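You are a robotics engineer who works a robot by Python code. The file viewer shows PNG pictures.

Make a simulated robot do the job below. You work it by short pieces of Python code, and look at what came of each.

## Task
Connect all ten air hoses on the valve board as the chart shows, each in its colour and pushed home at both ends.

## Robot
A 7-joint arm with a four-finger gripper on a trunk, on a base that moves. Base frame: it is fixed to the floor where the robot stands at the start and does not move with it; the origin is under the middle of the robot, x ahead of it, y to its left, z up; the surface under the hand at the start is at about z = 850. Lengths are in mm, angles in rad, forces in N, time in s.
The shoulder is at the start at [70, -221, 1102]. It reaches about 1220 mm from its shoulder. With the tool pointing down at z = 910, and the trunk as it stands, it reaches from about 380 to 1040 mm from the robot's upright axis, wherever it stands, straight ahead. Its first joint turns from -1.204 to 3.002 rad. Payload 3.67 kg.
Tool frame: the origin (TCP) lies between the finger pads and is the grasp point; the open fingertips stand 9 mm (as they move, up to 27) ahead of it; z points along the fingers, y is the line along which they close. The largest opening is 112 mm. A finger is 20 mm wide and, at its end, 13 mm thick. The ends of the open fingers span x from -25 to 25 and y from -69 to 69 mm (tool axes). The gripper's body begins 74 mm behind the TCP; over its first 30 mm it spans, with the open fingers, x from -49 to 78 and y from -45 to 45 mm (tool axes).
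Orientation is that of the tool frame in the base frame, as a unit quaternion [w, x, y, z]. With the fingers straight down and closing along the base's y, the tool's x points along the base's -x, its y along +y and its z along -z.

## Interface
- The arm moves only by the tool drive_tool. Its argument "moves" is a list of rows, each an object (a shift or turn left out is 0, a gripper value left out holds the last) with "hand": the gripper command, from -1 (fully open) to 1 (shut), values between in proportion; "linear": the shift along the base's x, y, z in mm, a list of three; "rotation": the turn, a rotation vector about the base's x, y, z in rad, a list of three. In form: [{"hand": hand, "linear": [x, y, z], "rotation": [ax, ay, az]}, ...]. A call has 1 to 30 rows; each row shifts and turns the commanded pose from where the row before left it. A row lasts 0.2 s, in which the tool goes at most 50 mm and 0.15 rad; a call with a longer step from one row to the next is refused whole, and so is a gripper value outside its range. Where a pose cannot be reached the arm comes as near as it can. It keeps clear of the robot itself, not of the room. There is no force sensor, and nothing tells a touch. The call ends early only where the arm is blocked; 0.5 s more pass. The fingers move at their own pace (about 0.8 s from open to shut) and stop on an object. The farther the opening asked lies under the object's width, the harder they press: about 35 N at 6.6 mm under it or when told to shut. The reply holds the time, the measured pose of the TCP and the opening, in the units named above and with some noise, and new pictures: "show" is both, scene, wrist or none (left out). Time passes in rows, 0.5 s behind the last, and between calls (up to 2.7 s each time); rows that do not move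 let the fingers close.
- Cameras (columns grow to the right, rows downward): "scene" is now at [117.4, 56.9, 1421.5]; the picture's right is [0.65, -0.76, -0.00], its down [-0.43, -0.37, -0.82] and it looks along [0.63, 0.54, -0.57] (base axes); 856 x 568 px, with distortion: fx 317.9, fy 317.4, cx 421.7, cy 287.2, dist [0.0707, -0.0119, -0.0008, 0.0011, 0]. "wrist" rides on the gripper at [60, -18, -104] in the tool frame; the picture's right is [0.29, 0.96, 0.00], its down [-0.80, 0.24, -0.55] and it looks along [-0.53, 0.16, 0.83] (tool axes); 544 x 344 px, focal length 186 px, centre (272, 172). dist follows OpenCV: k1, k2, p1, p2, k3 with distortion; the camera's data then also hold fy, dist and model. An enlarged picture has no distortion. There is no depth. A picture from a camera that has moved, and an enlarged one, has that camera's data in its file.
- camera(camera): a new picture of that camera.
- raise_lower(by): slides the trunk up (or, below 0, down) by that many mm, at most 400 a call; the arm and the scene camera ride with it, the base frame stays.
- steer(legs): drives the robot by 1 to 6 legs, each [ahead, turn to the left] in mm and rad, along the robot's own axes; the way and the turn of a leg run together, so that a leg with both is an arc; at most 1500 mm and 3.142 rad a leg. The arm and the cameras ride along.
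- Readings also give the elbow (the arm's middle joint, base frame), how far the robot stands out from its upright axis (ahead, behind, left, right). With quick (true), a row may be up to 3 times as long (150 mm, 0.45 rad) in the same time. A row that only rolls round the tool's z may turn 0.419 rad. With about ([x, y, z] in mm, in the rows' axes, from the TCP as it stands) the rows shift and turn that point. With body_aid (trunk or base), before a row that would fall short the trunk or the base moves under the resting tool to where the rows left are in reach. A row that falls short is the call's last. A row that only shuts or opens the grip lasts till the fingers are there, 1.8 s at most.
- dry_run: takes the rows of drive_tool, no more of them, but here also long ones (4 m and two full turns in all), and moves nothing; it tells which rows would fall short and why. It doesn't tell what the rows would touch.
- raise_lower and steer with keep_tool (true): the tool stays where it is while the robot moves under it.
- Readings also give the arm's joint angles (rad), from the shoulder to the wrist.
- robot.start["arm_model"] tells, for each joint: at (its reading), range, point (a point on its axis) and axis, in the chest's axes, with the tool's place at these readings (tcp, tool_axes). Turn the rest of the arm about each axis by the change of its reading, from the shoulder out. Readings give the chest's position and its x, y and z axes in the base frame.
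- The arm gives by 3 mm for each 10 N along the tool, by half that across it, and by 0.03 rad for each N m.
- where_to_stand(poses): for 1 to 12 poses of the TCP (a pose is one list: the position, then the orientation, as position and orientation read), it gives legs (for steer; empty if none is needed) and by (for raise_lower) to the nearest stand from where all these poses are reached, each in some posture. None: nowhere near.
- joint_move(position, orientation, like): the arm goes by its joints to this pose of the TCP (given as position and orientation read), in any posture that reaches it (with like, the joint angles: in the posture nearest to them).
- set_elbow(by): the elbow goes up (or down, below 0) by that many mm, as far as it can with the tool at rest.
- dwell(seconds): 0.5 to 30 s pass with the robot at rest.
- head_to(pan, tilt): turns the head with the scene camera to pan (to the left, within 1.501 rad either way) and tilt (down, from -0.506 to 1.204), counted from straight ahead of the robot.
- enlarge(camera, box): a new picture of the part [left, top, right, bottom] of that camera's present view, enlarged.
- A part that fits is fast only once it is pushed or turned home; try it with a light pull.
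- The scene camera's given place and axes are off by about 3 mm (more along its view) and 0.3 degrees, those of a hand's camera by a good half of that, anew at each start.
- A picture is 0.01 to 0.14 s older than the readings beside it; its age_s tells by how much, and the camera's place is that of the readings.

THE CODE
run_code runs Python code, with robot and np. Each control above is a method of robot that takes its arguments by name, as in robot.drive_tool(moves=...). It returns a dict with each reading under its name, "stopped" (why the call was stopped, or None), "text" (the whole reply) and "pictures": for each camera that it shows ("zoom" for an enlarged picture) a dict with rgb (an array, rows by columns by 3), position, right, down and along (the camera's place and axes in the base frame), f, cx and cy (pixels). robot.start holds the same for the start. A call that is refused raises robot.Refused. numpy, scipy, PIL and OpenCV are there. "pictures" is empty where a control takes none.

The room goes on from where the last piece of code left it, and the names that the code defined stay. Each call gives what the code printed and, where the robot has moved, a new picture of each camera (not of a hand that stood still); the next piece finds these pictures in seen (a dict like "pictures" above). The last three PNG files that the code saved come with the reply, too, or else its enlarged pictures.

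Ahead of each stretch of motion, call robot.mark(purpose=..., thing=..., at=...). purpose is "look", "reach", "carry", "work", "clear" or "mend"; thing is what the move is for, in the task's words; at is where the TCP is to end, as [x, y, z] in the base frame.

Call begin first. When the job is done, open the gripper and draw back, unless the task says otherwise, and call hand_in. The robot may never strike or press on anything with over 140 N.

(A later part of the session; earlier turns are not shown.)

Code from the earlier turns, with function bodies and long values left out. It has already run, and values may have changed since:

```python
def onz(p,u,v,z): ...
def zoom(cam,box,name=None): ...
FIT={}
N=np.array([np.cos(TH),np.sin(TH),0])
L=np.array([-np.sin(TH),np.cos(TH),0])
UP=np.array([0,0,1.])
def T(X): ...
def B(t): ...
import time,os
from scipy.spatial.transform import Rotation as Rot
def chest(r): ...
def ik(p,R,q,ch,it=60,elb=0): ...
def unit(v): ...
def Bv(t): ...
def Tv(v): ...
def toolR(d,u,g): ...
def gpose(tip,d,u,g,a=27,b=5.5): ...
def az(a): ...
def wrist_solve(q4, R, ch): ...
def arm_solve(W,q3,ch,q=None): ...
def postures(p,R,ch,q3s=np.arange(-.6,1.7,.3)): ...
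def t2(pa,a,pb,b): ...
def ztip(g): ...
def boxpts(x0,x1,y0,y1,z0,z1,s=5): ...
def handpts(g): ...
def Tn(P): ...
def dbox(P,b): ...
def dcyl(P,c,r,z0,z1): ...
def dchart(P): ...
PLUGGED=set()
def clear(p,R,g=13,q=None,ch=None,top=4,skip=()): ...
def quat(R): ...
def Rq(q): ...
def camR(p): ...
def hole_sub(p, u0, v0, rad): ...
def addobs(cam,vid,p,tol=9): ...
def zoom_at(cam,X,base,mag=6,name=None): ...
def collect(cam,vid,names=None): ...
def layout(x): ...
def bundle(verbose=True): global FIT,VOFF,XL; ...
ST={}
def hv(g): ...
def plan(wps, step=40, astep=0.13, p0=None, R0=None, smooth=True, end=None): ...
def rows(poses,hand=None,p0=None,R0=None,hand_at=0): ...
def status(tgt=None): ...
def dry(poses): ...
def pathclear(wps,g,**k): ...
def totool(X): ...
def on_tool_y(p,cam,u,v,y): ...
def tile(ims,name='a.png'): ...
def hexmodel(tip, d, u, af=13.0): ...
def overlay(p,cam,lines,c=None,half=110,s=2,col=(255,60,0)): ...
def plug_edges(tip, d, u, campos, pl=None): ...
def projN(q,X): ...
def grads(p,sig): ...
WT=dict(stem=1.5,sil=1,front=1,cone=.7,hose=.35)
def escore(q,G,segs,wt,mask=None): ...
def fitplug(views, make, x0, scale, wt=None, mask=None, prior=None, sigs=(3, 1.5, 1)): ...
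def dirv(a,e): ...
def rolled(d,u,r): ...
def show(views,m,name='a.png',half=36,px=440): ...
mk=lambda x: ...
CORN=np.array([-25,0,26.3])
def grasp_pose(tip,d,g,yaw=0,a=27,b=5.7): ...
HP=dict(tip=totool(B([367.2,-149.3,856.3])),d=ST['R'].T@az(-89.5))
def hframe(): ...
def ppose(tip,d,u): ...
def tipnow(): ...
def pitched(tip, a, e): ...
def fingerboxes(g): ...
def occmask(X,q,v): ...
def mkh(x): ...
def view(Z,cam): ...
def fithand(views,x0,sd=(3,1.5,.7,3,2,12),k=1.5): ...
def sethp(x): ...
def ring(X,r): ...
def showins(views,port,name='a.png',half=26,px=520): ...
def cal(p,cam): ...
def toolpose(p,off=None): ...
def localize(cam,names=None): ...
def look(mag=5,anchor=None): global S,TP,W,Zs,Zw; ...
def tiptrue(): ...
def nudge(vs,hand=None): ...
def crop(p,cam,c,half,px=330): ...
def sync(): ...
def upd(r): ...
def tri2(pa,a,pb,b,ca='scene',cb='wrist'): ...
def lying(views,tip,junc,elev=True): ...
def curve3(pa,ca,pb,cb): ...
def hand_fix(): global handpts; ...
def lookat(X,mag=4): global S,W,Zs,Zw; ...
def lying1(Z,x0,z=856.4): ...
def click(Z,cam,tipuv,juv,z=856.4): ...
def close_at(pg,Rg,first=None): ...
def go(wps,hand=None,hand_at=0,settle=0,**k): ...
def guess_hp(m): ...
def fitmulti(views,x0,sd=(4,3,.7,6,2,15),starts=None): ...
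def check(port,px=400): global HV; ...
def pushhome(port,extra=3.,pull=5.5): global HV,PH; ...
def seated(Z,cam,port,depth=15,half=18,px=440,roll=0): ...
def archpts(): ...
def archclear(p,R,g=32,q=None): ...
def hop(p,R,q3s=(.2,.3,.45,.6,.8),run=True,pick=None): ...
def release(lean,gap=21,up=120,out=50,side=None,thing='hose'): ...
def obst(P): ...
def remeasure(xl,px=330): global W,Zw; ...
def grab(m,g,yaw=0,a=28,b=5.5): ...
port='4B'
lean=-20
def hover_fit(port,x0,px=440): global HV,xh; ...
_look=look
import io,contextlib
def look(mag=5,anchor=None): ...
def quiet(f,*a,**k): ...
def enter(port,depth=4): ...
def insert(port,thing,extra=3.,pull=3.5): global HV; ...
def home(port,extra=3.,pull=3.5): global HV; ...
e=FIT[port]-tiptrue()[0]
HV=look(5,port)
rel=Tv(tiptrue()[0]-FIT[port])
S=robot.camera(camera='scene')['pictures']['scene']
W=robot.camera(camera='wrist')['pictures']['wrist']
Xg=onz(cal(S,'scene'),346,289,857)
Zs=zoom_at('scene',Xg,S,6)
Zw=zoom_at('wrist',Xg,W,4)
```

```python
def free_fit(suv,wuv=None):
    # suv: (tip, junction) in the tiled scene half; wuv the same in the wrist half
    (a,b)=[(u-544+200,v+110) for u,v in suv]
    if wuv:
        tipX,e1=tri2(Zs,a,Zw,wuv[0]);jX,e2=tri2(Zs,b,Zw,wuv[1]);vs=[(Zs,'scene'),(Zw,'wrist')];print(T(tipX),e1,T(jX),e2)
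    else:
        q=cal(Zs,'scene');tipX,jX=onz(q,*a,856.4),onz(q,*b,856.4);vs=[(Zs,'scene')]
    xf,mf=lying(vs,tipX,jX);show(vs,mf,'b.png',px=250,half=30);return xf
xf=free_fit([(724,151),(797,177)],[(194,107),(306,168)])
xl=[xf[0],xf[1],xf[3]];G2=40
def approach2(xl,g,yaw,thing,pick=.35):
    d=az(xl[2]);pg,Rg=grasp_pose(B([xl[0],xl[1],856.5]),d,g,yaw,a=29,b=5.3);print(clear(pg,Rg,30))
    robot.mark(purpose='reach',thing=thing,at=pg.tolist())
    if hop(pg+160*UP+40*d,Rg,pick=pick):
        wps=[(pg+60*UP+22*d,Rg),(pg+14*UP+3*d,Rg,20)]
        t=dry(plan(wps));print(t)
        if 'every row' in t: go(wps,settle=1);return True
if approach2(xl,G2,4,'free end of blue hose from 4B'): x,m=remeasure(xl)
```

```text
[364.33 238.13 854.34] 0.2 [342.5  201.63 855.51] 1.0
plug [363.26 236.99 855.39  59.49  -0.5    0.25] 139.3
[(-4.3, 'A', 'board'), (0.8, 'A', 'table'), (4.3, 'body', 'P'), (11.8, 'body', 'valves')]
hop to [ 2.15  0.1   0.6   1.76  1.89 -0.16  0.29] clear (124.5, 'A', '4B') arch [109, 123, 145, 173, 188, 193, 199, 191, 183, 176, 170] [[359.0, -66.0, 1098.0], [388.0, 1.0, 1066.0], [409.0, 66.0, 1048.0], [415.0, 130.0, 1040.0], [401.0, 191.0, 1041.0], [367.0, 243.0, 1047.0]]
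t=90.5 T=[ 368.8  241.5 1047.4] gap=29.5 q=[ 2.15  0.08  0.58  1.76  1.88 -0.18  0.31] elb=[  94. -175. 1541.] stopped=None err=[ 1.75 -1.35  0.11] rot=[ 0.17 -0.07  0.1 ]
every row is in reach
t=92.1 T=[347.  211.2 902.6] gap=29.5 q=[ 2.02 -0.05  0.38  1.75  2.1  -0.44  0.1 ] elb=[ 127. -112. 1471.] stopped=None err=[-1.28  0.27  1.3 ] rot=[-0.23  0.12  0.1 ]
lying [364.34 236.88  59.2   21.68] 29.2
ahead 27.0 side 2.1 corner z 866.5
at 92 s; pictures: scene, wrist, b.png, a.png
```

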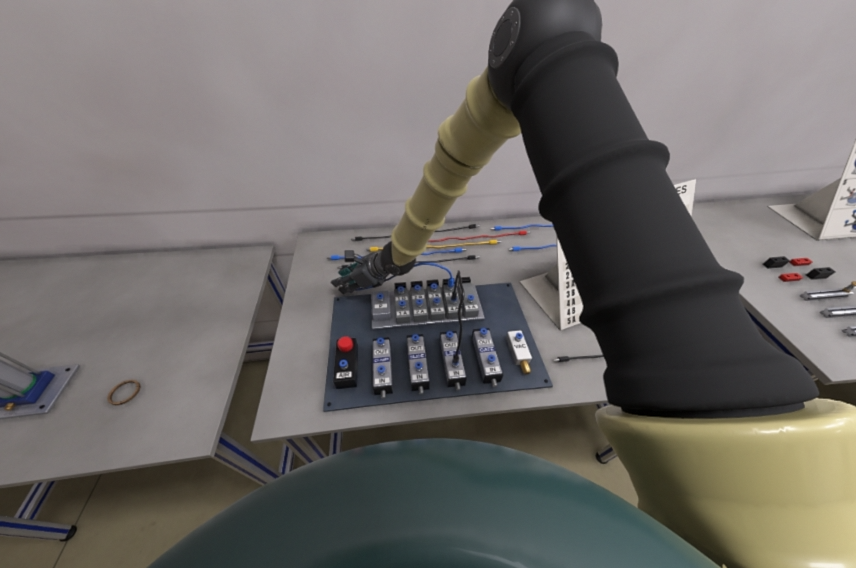

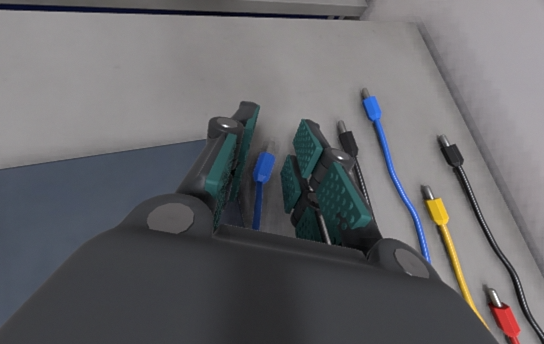

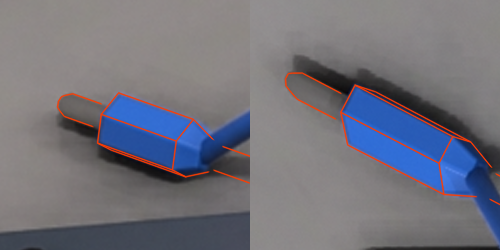

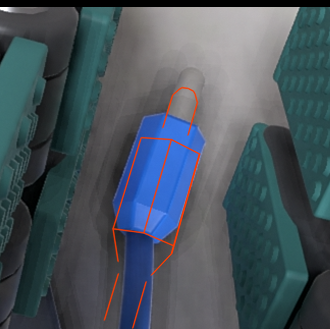

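```python
def lying1(Z,x0,z=856.4,wide=(-6,20,8)):
    mk=lambda x:(B([x[0],x[1],z]),az(x[2]),rolled(az(x[2]),UP,x[3]))
    v=[(Z,'wrist',(np.zeros(3),np.eye(3)))];q=cal(Z,'wrist');G=grads(Z,4);wt=dict(WT,hose=0,stem=.8);wt['in']=.2
    msk=lambda X,q_,v_=None:occmask(X,q_,(0,0,(ST['p'],ST['R']),ST['gap']))
    d=Tv(az(x0[2]))[:2];w=np.array([-d[1],d[0]]);c0=np.array(x0[:2])-27*d;C=[]
    for da in np.arange(wide[0],wide[1]+.1,2):
        for dw in np.arange(-wide[2],wide[2]+.1,1.6):
            for an in(-12,-6,0,6,12):
                t=c0+da*d+dw*w+27*Tv(az(x0[2]+an))[:2];x=[t[0],t[1],x0[2]+an,0];m=mk(x)
                C.append((escore(q,G,plug_edges(*m,q['position']),wt)-.01*(da*da+dw*dw)-.01*an*an,x))
    C.sort(key=lambda c:-c[0]);res=[]
    for s,x in C[:3]:
        for r0 in(0,-20,20): res.append(fitplug(v,mk,x[:3]+[r0],[1.5,1.5,3,6],sigs=(2.2,1.2),wt=wt,mask=msk))
    x,s=max(res,key=lambda t:t[1]);print('lying',x,round(s,1));return x,mk(x)
t0=time.time();x,m=remeasure(xl);print(time.time()-t0)
for g_,sh in((29.5,0),(24,0),(24,3)):
    pg,Rg=grasp_pose(m[0],m[1],G2,3,a=29,b=5.3);print(g_,sh,clear(pg+sh*Rg[:,1],Rg,g_))
```

```text
lying [367.49 241.51  56.81   1.55] 51.6
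ahead 32.7 side 1.7 corner z 866.5
2.405851364135742
29.5 0 [(-2.0, 'A', 'board'), (0.7, 'A', 'table'), (5.4, 'body', 'P'), (11.7, 'body', 'valves')]
24 0 [(-0.6, 'A', 'board'), (0.7, 'A', 'table'), (5.4, 'body', 'P'), (11.7, 'body', 'valves')]
24 3 [(0.7, 'A', 'table'), (1.4, 'A', 'board'), (6.1, 'body', 'P'), (11.7, 'body', 'valves')]
at 92 s; pictures: a.png
```

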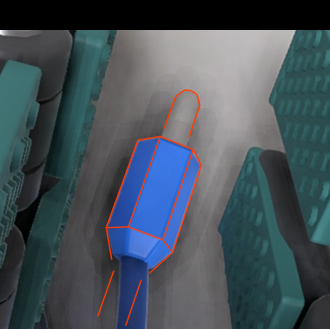

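```python
pg,Rg=grasp_pose(m[0],m[1],G2+1,3,a=26,b=5.3);pg=pg+3.5*Rg[:,1]
go([(pg,Rg,8)],hand=hv(24),settle=1);x,m=remeasure(x)
def finish_grab(m,g,yaw=0,a=29,b=5.5,side=0):
    pg,Rg=grasp_pose(m[0],m[1],g,yaw,a=a,b=b);pg=pg+side*Rg[:,1];e=pg-ST['p'];print('adjust',Tv(e))
    mv=[{'linear':e.tolist()}] if (np.linalg.norm(e)>1.3 or e[2]<-.8) else []
    r=robot.drive_tool(moves=mv+[{'hand':1}]);upd(r);status();print('corner z %.1f'%(ST['p']+ST['R']@CORN)[2])
    x0=guess_hp(m);x0[1]-=1;sethp(x0);print(np.array(x0));return x0
```

```text
t=93.1 T=[353.6 214.8 887.8] gap=23.5 q=[ 2.   -0.1   0.35  1.73  2.23 -0.46  0.06] elb=[ 127.  -84. 1464.] stopped=None err=[-0.97 -0.23  0.6 ] rot=[ 0.1  -0.2  -0.12]
lying [377.67 249.52  46.79  -0.76] 36.8
ahead 38.3 side -2.8 corner z 851.7
at 93 s; pictures: scene, wrist, a.png
```

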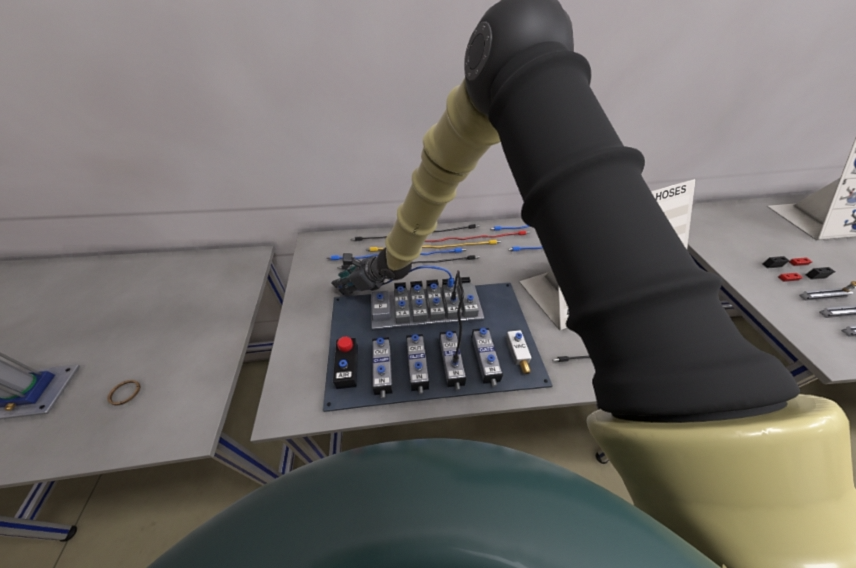

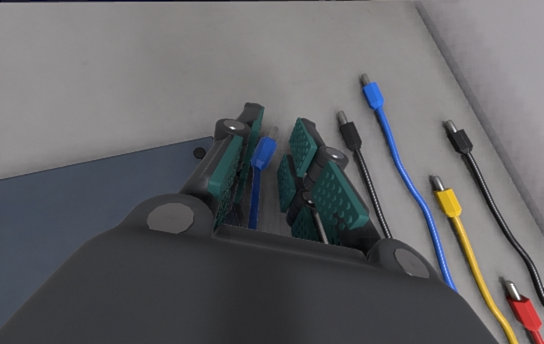

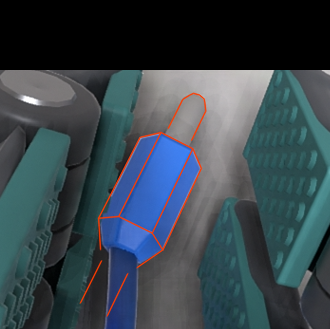

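```python
def tool_az(): z=Tv(ST['R'][:,2]);return np.degrees(np.arctan2(z[1],z[0]))
def chase(x,m,g,a=29,maxyaw=8,tries=3,tol=2.2):
    for i in range(tries):
        c=ST['p']+ST['R']@CORN;ah=(m[0]-c)@m[1];sd=totool(m[0]-27*m[1])[1]
        if abs(ah-a)<tol and abs(sd)<3.5 and c[2]<853: break
        yaw=np.clip(tool_az()-x[2],-maxyaw,maxyaw)
        pg,Rg=grasp_pose(m[0],m[1],g,yaw,a=a-(1 if ah>a+5 else 0),b=5.4);cl=clear(pg,Rg,ST['gap'],top=2,skip=('table',));print(cl)
        if cl[0][0]<0: return x,m,False
        go([(pg,Rg,8)],settle=1);x,m=remeasure(x)
    c=ST['p']+ST['R']@CORN;return x,m,abs((m[0]-c)@m[1]-a)<tol+1.5
x,m,ok=chase(x,m,G2+1,maxyaw=9)
if ok: x0=finish_grab(m,G2+1,tool_az()-x[2])
```

```text
[(5.7, 'A', 'board'), (13.7, 'body', 'valves')]
t=93.8 T=[355.3 224.9 887.1] gap=23.5 q=[ 2.02 -0.16  0.33  1.73  2.37 -0.48  0.05] elb=[ 122.  -55. 1469.] stopped=None err=[-1.31 -1.37 -0.01] rot=[-0.04  0.19 -0.05]
lying [377.15 248.64  46.48   1.18] 50.0
ahead 29.0 side 0.5 corner z 851.0
adjust [-0.   -0.14 -0.09]
t=94.7 T=[355.3 225.8 887.4] gap=15.4 q=[ 2.02 -0.17  0.33  1.73  2.38 -0.48  0.05] elb=[ 119.  -55. 1468.] stopped=None
corner z 851.2
[27.93  4.17  0.   41.28  0.    0.  ]
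at 95 s; pictures: scene, wrist, a.png
```

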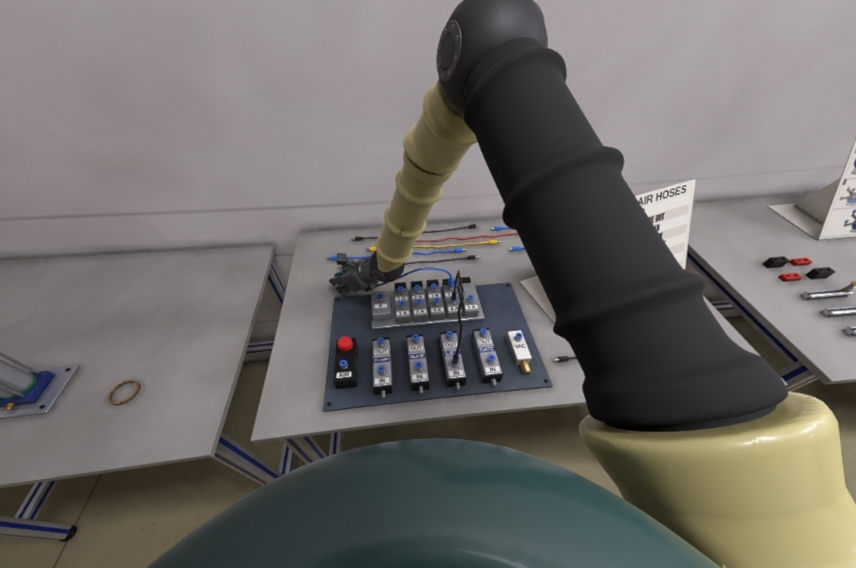

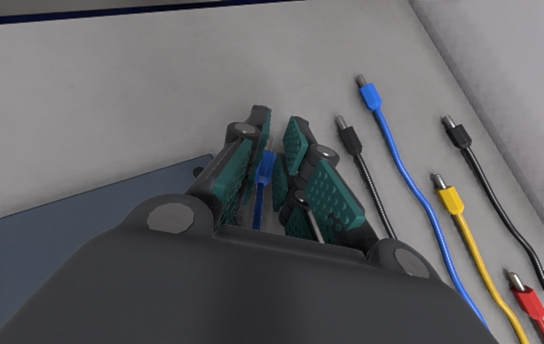

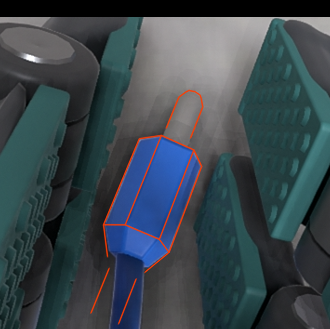

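```python
port='LIFT_OUT';lean=90;d=m[1]
robot.mark(purpose='carry',thing='blue hose to LIFT OUT',at=ppose(FIT[port]-15*UP,-UP,az(lean))[0].tolist())
wps=[(ST['p']+40*UP-12*d-8*L,ST['R'],25),pitched(B([330,185,965]),66,25),pitched(B([220,90,990]),85,65),pitched(B([140,-5,970]),90,90),ppose(FIT[port]+12*UP,-UP,az(lean))+(20,)]
print(pathclear(wps,15));t=dry(plan(wps));print(t)
if 'every row' in t:
    r=go(wps,settle=1);hover_fit(port,x0)
```

```text
(18.9, 'A', 'board')
every row is in reach
t=99.1 T=[128.3 -13.5 953. ] gap=15.4 q=[ 2.21 -0.15  0.52  2.06  1.99  1.09 -0.04] elb=[  74.  -55. 1559.] stopped=None err=[ 2.68  4.28 -1.39] rot=[0.04 0.24 0.1 ]
  fit [28.64  4.09 -0.32 42.4   1.77 -3.96] 60.3
  fit [29.16  4.22 -0.34 49.37  0.4   2.59] 52.7
  fit [29.16  4.39 -0.35 49.41  0.32  3.01] 52.6
  fit [29.15  4.13 -0.26 49.45  0.17  5.51] 51.2
tip rel [2.86 4.95 8.58] [ 0.03  0.02 -1.  ]
at 99 s; pictures: scene, wrist, a.png
```

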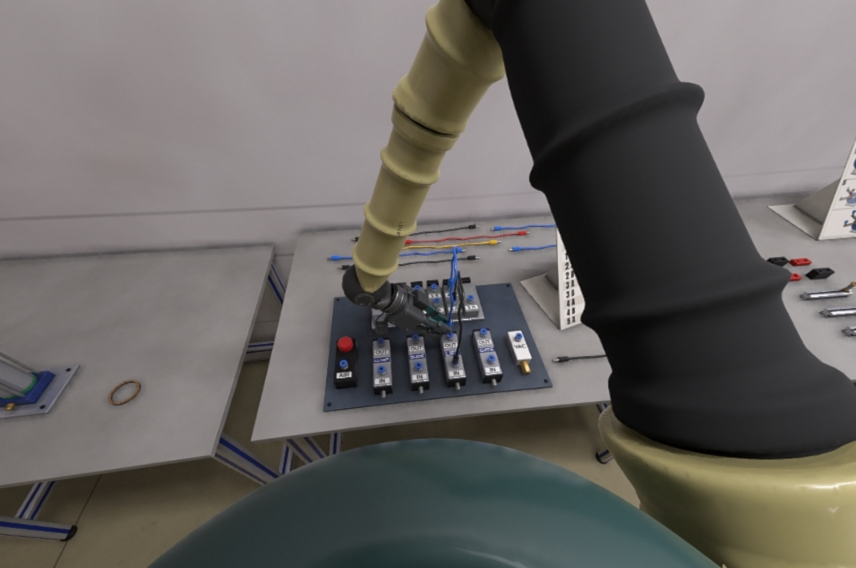

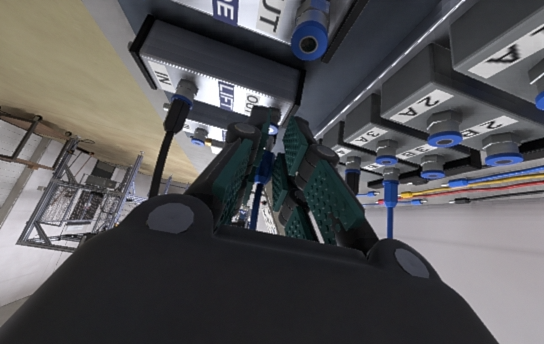

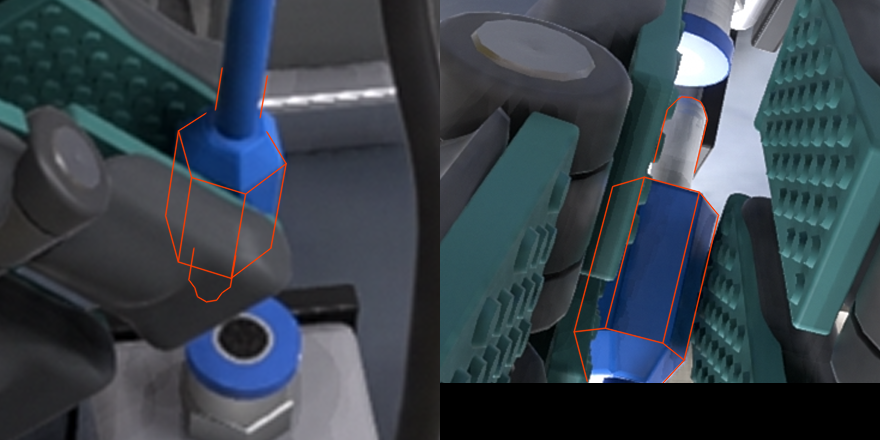

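```python
def lineup(port,h=3.5):
    global HV
    tip,d=tiptrue();rv=np.cross(d,-UP)
    if np.linalg.norm(rv)<np.radians(1.5):rv=rv*0
    Rc=Rot.from_rotvec(rv).as_matrix();pnew=tip+Rc@(TP[0]-tip);e=FIT[port]+h*UP-tip
    print('clear',clear(pnew+e-(15+h)*UP,Rc@TP[1],ST['gap'],top=3))
    v=pnew-TP[0]+e;r=robot.drive_tool(moves=[{'linear':(v*[.7,.7,.4]).tolist(),'rotation':(rv*.7).tolist()},{'linear':(v*[.3,.3,.6]).tolist(),'rotation':(rv*.3).tolist()},{'linear':[0,0,0]}]);upd(r)
    HV=look(5,port);print('lined up',Tv(tiptrue()[0]-FIT[port]))
def enter(port,depth=4):
    e=FIT[port]-tiptrue()[0];h=-e[2];n=max(2,int(np.ceil((h+depth)/4)))
    quiet(nudge,([e*[1,1,0]] if np.hypot(*e[:2])>.45 else [])+[-(h+depth)/n*UP]*n)
def slipfit():
    x,s=fitplug(HV[1:],mkh,HP['x'],[1,1,.6,3,2,6],mask=occmask,prior=lambda x:2*(((x-HP['x'])/[2,1,1,3,3,10])**2).sum(),sigs=(2,1.1),wt=dict(WT,hose=0,stem=.3));return x-HP['x']
def insert(port,thing,extra=3.,pull=3.5):
    global HV
    robot.mark(purpose='work',thing=thing,at=(TP[0]+FIT[port]-15*UP-tiptrue()[0]).tolist())
    lineup(port);enter(port);HV=look(5,port);rel=Tv(tiptrue()[0]-FIT[port]);sl=slipfit()
    print('entered: tip rel',rel,'slip',sl)
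    if rel[2]>-2.2 or np.hypot(*rel[:2])>1.7 or abs(sl[0])>1.8:
        showins(HV,port);return False
    return home(port,extra,pull)
print(insert(port,'blue hose into LIFT OUT'))
```

```text
clear [(3.3, 'A', 'LIFT_OUT'), (6.4, 'Bf', 'cyl'), (10.7, 'Bf', 'LIFT_OUT')]
lined up [ 0.42 -0.29  4.55]
entered: tip rel [ 0.54 -0.47 -4.78] slip [ 0.01 -0.17 -0.01 -0.21 -0.51  6.15]
pushed: tip rel [  0.71  -0.6  -14.13] over 3.9
pulled 7.4: tip rel [  0.31  -0.31 -13.23] rose 0.90
False
at 103 s; pictures: scene, wrist, a.png
```

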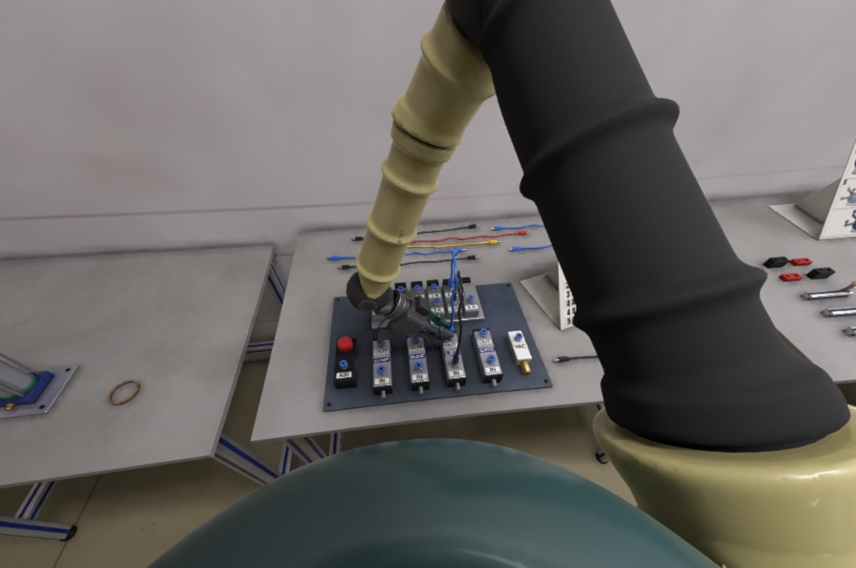

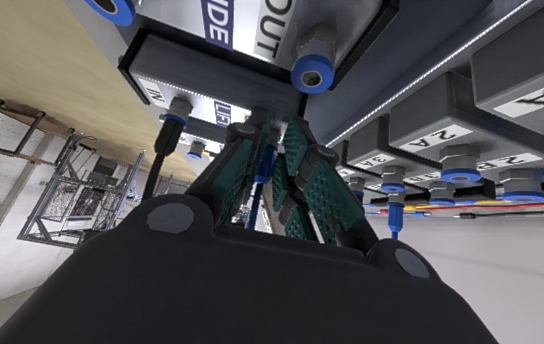

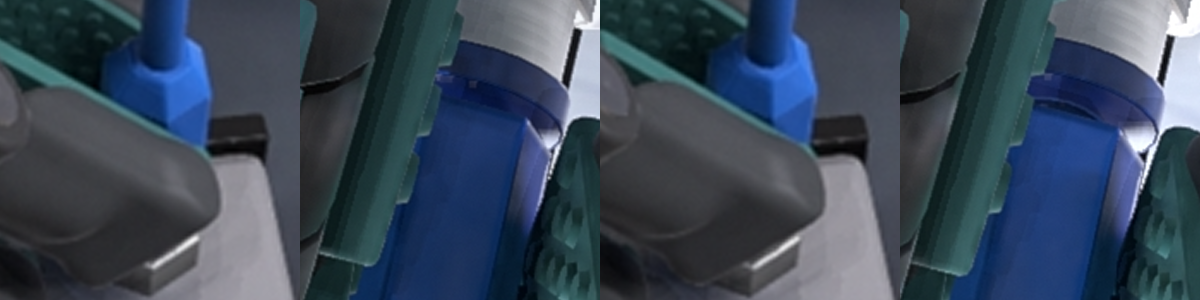

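```python
def sidedir():
    z=ST['R'][:,2];C=1.5*np.eye(3)+1.5*np.outer(z,z);v=C@(-UP);return v/(-v[2])+UP
sdv=sidedir();print(Tv(sdv))
z0=(tiptrue()[0]-FIT[port])[2]
quiet(nudge,[-4.4*UP,-4*UP+4.5*sdv,0*UP]);HV=look(6,port);za=tiptrue()[0]-FIT[port];print('pushed',Tv(za))
tile([crop(Zs,'scene',FIT[port]+5*UP,20,300),crop(Zw,'wrist',FIT[port]+3*UP,12,300)])
```

```text
[-0.01 -0.32  0.  ]
pushed [  0.34  -0.42 -14.39]
at 104 s; pictures: scene, wrist, a.png
```

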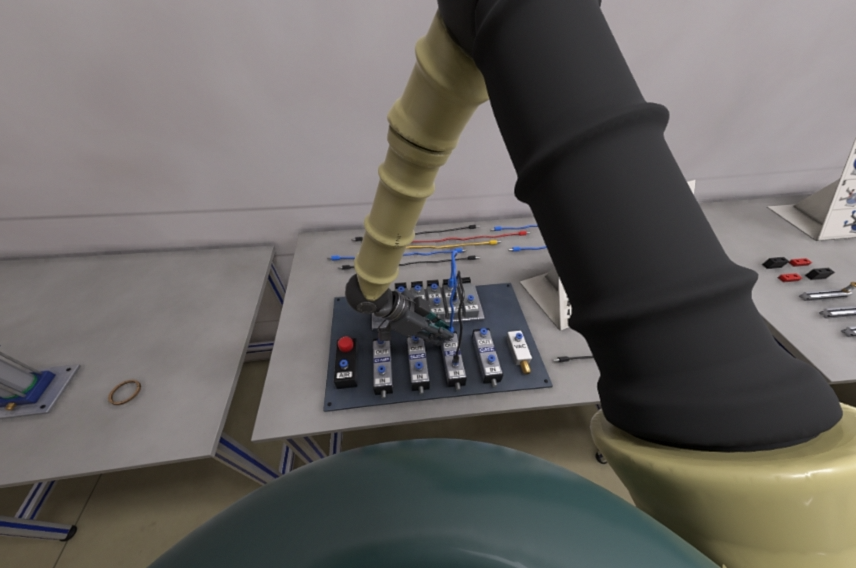

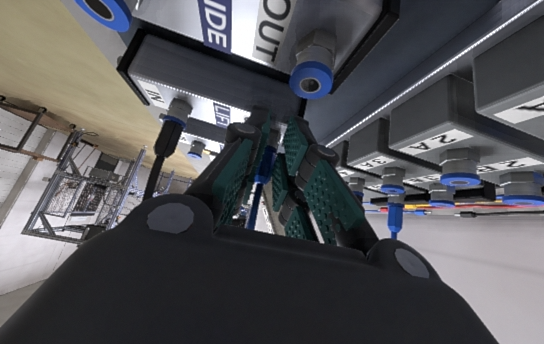

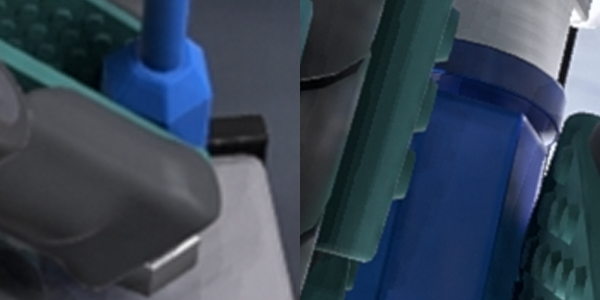

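```python
ims=[]
for k in('4A','4B','LIFT_IN'):
    Z=zoom_at('wrist',FIT[k]+5*UP,W,6);ims.append(crop(Z,'wrist',FIT[k]+4*UP,16,330))
ims.append(crop(Zw,'wrist',FIT[port]+4*UP,16,330));tile(ims,'a.png')
Z=zoom_at('scene',FIT[port]+70*L+20*UP,S,6,'b.png')
print(clear(TP[0],TP[1],15.4,top=8,skip=()))
Z=zoom('wrist',[215,75,335,151],'c.png')
```

```text
[(3.5, 'A', 'LIFT_OUT'), (6.6, 'Bf', 'cyl'), (10.5, 'Bf', 'LIFT_OUT'), (19.3, 'knuck', 'SLIDE_OUT'), (19.4, 'A', 'cyl'), (21.2, 'Bf', 'SLIDE_OUT'), (27.8, 'cam', 'CLAMP_OUT'), (27.8, 'knuck', 'cyl')]
at 104 s; pictures: a.png, b.png, c.png
```

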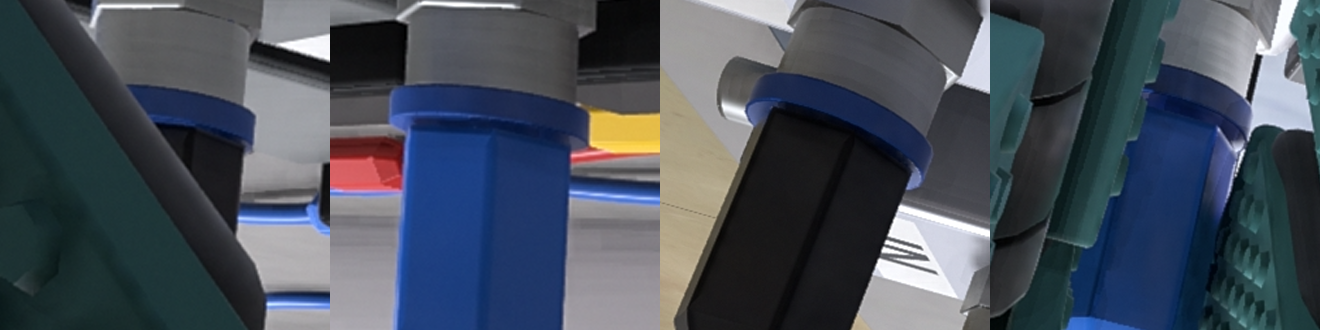

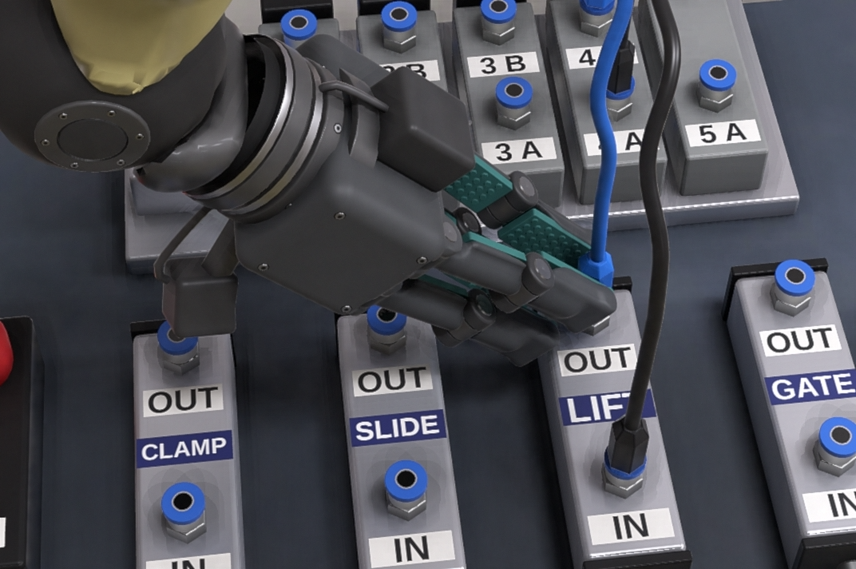

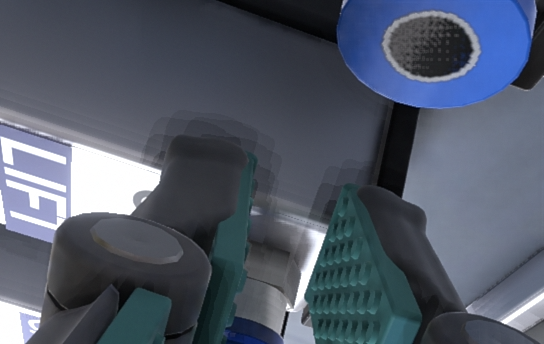

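```python
def portfit(views,port,roll0s=(0,),z0=-14.3):
    uu=TP[1][:,0]
    def mk(x):
        d=unit(-UP+np.tan(np.radians(x[3]))*N+np.tan(np.radians(x[4]))*L);u=unit(uu-d*(uu@d));return FIT[port]+Bv(x[:3]),d,rolled(d,u,x[5])
    vs=[(v[0],v[1],(np.zeros(3),np.eye(3))) for v in views];msk=lambda X,q_,v_:occmask(X,q_,(0,0,TP,ST['gap']));res=[]
    for tl in(-5,0,5):
      for r0 in roll0s:
        res.append(fitplug(vs,mk,[0,0,z0,0,tl,r0],[.5,.5,.7,2,2,5],mask=msk,wt=dict(WT,hose=0,stem=0),prior=lambda x:1.0*((x[0]/.6)**2+(x[1]/.6)**2),sigs=(1.8,1.0)))
    res.sort(key=lambda t:-t[1])
    for x,s in res:print(' ',x,round(s,1))
    show(vs,mk(res[0][0]),px=520,half=24);return res[0][0]
x=portfit(HV,port);print('tool says',Tv(tiptrue()[1]))
```

```text
[  0.18  -0.09 -14.34  -0.62   0.05   0.61] 38.8
  [  0.2   -0.13 -14.35  -0.16  -0.11   2.84] 38.4
  [  0.07   0.   -14.38  -0.44   0.26   2.56] 38.0
tool says [ 0.   -0.01 -1.  ]
at 104 s; pictures: a.png
```

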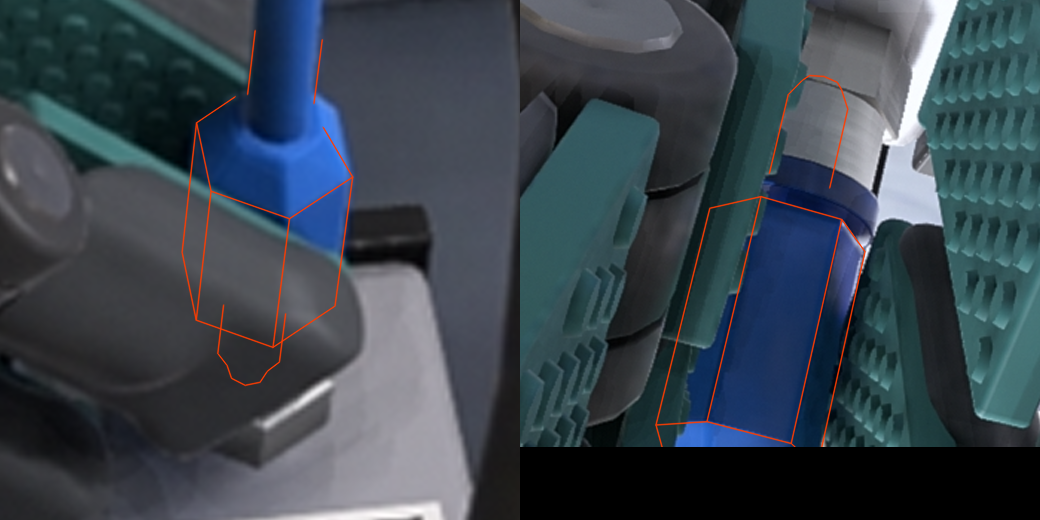

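```python
quiet(nudge,[-3*UP+3*sdv,0*UP]);HV=look(6,port);za=tiptrue()[0]-FIT[port];print('pushed',Tv(za),Tv(tiptrue()[1]))
tile([crop(Zs,'scene',FIT[port]+5*UP,20,300),crop(Zw,'wrist',FIT[port]+3*UP,12,300)])
```

```text
pushed [  0.52  -0.72 -15.29] [ 0.01 -0.01 -1.  ]
at 104 s; pictures: scene, wrist, a.png
```

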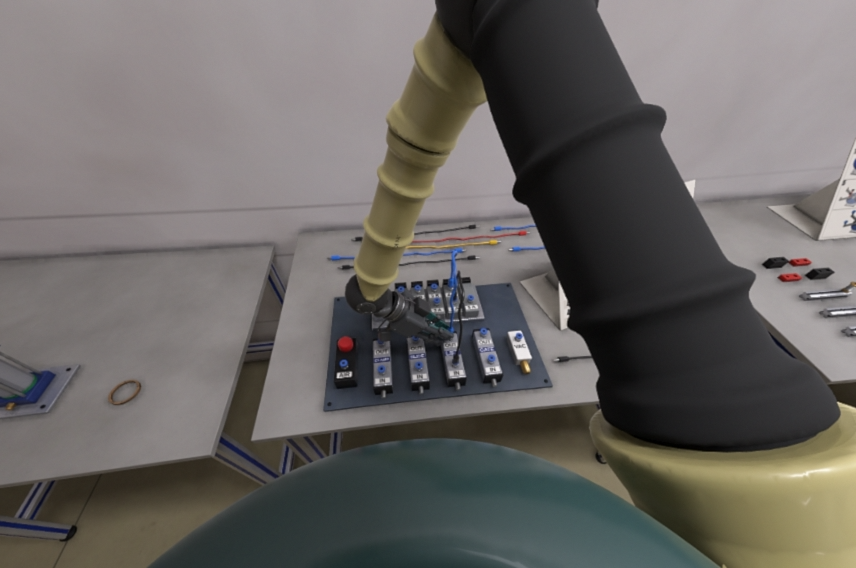

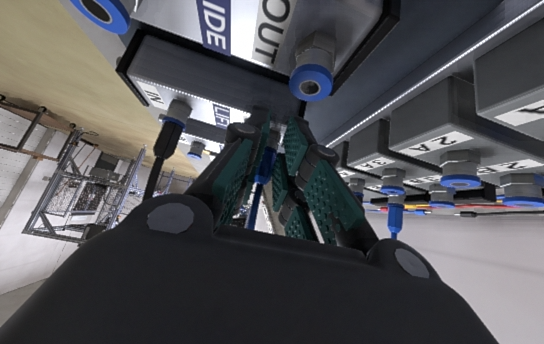

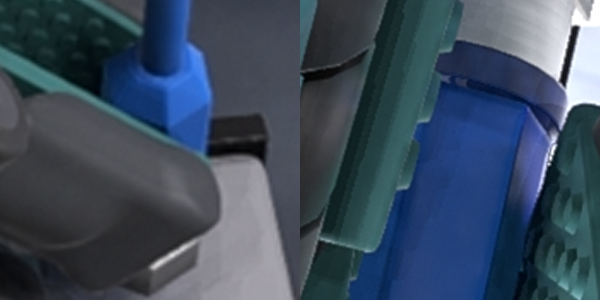

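```python
i1=crop(Zw,'wrist',FIT[port]+3*UP,12,300)
quiet(nudge,[5.5*UP-4.5*sdv,5.5*UP-4.2*sdv,0*UP]);HV=look(6,port);zb=tiptrue()[0]-FIT[port];print('pulled',Tv(zb),(zb-za)[2])
tile([i1,crop(Zw,'wrist',FIT[port]+3*UP,12,300)])
def home(port,extra=6.,pull=4.):
    global HV
    sdv=sidedir();z0=(tiptrue()[0]-FIT[port])[2];rem=14.3+z0;n=int(np.ceil(rem/5.5))
    quiet(nudge,[-rem/n*UP]*n+[(extra+.7)/2*(sdv-UP)]*2+[0*UP]);HV=look(6,port);za=tiptrue()[0]-FIT[port];over=rem+extra+.7-(z0-za[2]);print('pushed: tip rel',Tv(za),'over %.1f'%over)
    ims=[crop(Zs,'scene',FIT[port]+5*UP,20,300),crop(Zw,'wrist',FIT[port]+3*UP,12,300)]
    up=np.clip(over,0,9)+pull;quiet(nudge,[up/2*(UP-sdv*.8)]*2+[0*UP]);HV=look(6,port);zb=tiptrue()[0]-FIT[port];print('pulled %.1f: tip rel'%up,Tv(zb),'rose %.2f'%(zb-za)[2])
    ims+=[crop(Zs,'scene',FIT[port]+5*UP,20,300),crop(Zw,'wrist',FIT[port]+3*UP,12,300)];tile(ims);return (zb-za)[2]<.8
```

```text
pulled [  0.3   -0.5  -13.46] 1.8360019878813318
at 105 s; pictures: scene, wrist, a.png
```

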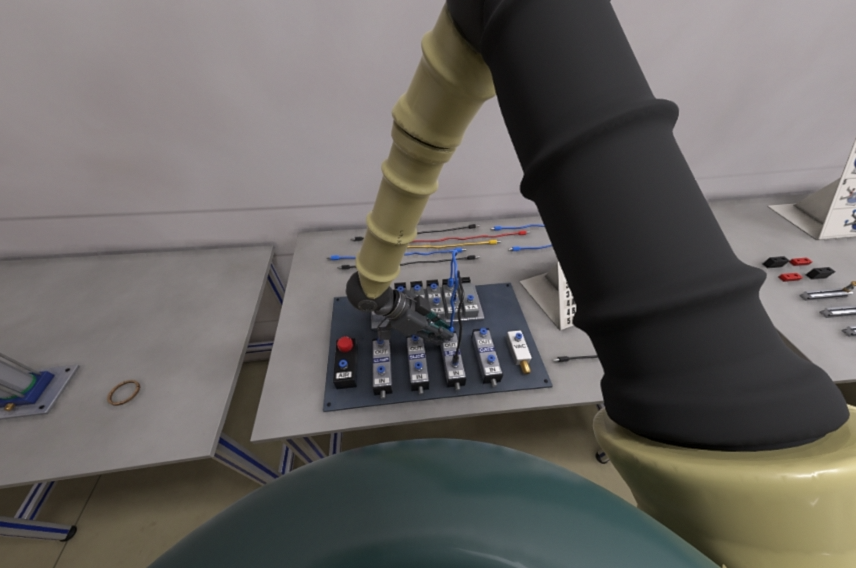

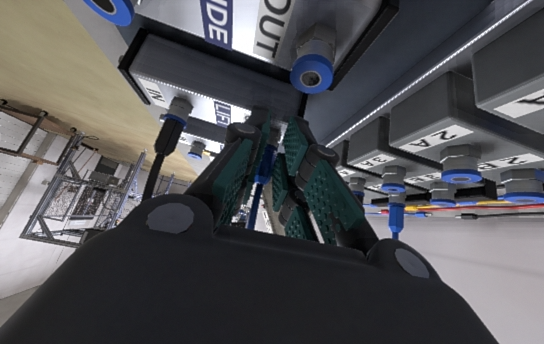

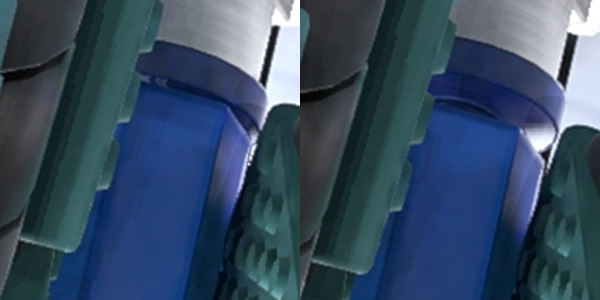

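```python
i1=crop(Zw,'wrist',FIT[port]+3*UP,12,300)
quiet(nudge,[4*UP-3*sdv,0*UP]);HV=look(6,port);zc=tiptrue()[0]-FIT[port];print('pulled',Tv(zc),(zc-zb)[2])
tile([i1,crop(Zw,'wrist',FIT[port]+3*UP,12,300)])
```

```text
pulled [ 0.27 -0.52 -7.93] 5.529355030902252
at 106 s; pictures: scene, wrist, a.png
```

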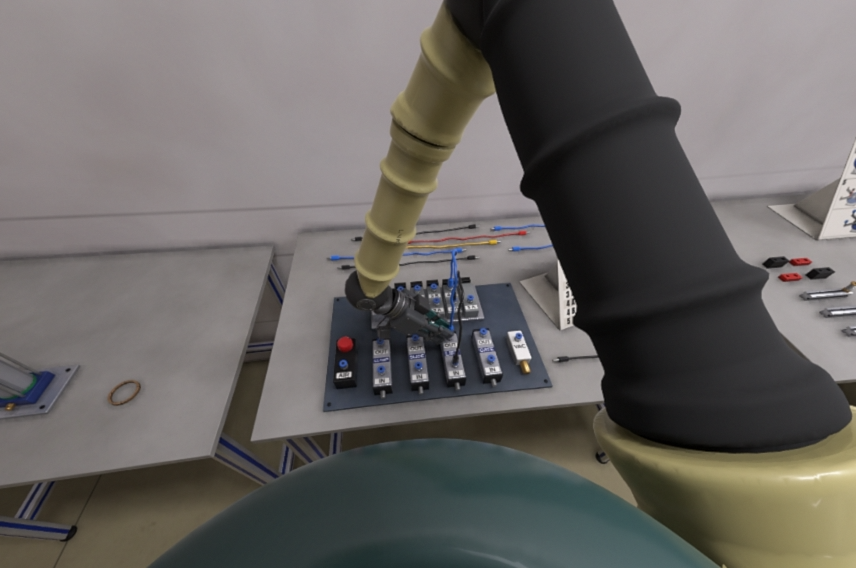

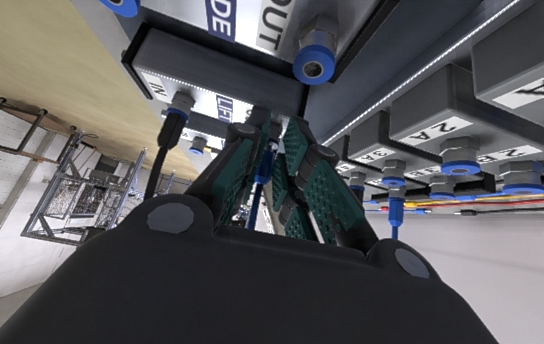

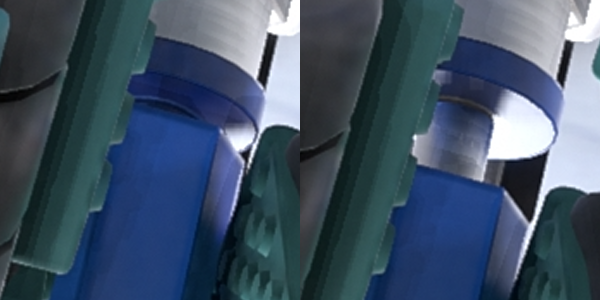

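```python
robot.mark(purpose='mend',thing='blue hose into LIFT OUT',at=(ST['p']-7.4*UP).tolist())
cmd=zc[2];ims=[];log=[]
def depth():
    global HV
    HV=look(6,port);return Tv(tiptrue()[0]-FIT[port])
for i,(dz,sd) in enumerate([(3,4.2),(2,0),(2,1),(2,2),(2,2),(2,2),(2,2)]):
    quiet(nudge,[-dz*UP+sd*sdv]);cmd-=dz;t=depth();print('cmd %.1f'%cmd,t,'over %.1f'%(t[2]-cmd),Tv(tiptrue()[1]).round(3),ST['gap']);ims.append(crop(Zw,'wrist',FIT[port]+3*UP,12,220))
    if t[2]<-15.0:break
tile(ims)
```

```text
cmd -10.9 [ 0.44 -0.7  -8.03] over 2.9 [ 0. -0. -1.] 15.4
cmd -12.9 [ 0.41 -0.57 -9.17] over 3.8 [ 0.01 -0.01 -1.  ] 15.4
cmd -14.9 [  0.48  -0.67 -10.17] over 4.8 [ 0.01 -0.01 -1.  ] 15.4
cmd -16.9 [  0.53  -0.74 -10.96] over 6.0 [ 0.01 -0.01 -1.  ] 15.4
cmd -18.9 [  0.48  -0.72 -13.75] over 5.2 [ 0.01 -0.01 -1.  ] 15.4
cmd -20.9 [  0.52  -0.7  -14.83] over 6.1 [ 0.01 -0.01 -1.  ] 15.4
cmd -22.9 [  0.73  -1.03 -15.33] over 7.6 [ 0.01 -0.01 -1.  ] 15.4
at 109 s; pictures: scene, wrist, a.png
```

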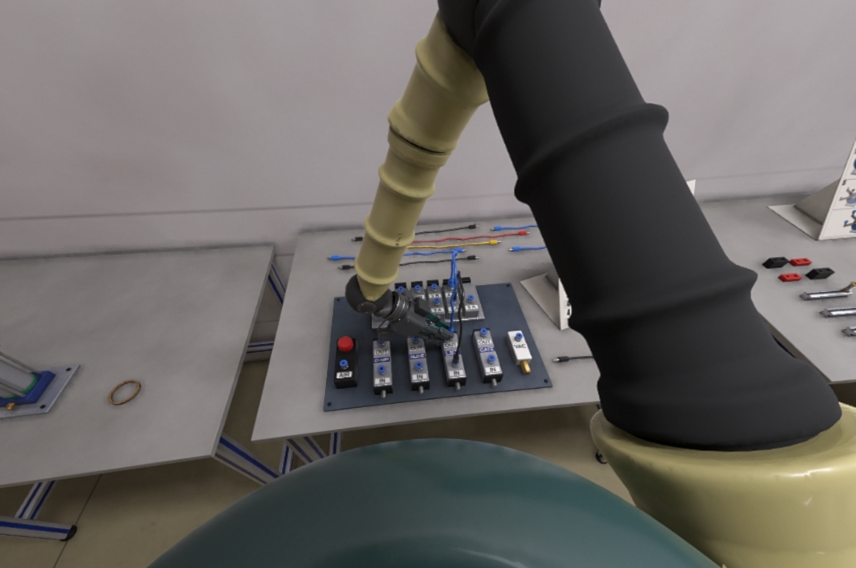

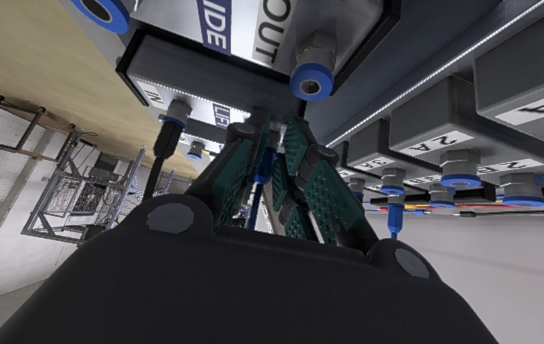

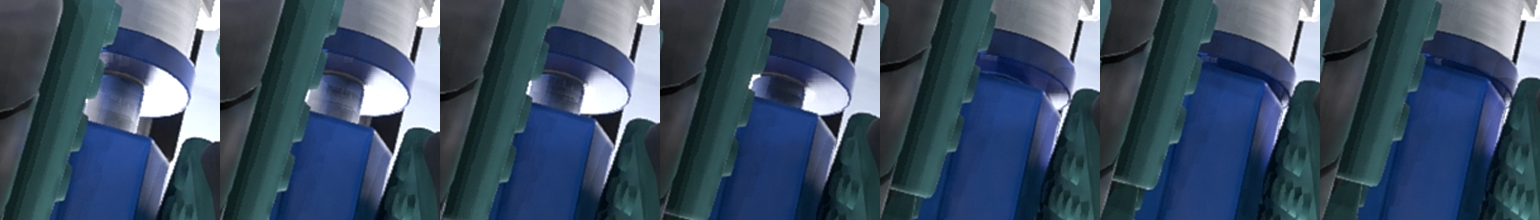

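```python
ims=[]
quiet(nudge,[6*UP-9*sdv]);print('neutral',depth());ims.append(crop(Zw,'wrist',FIT[port]+3*UP,12,260))
r=robot.drive_tool(moves=[{'hand':hv(21)}]);upd(r);print('open',depth());ims.append(crop(Zw,'wrist',FIT[port]+3*UP,12,260));i_open=crop(Zs,'scene',FIT[port]+15*UP,20,260)
r=robot.drive_tool(moves=[{'hand':1}]);upd(r);print('closed',depth(),ST['gap']);
for dz in(1.8,1.5):
    quiet(nudge,[dz*(UP-sdv)]);print('pull',depth());ims.append(crop(Zw,'wrist',FIT[port]+3*UP,12,260))
tile(ims+[i_open])
```

```text
neutral [  0.48  -0.76 -15.39]
open [ -0.41  -0.87 -14.97]
closed [ -0.05  -0.55 -15.09] 15.1
pull [ -0.06  -0.48 -15.26]
pull [ -0.02  -0.49 -15.32]
at 111 s; pictures: scene, wrist, a.png
```

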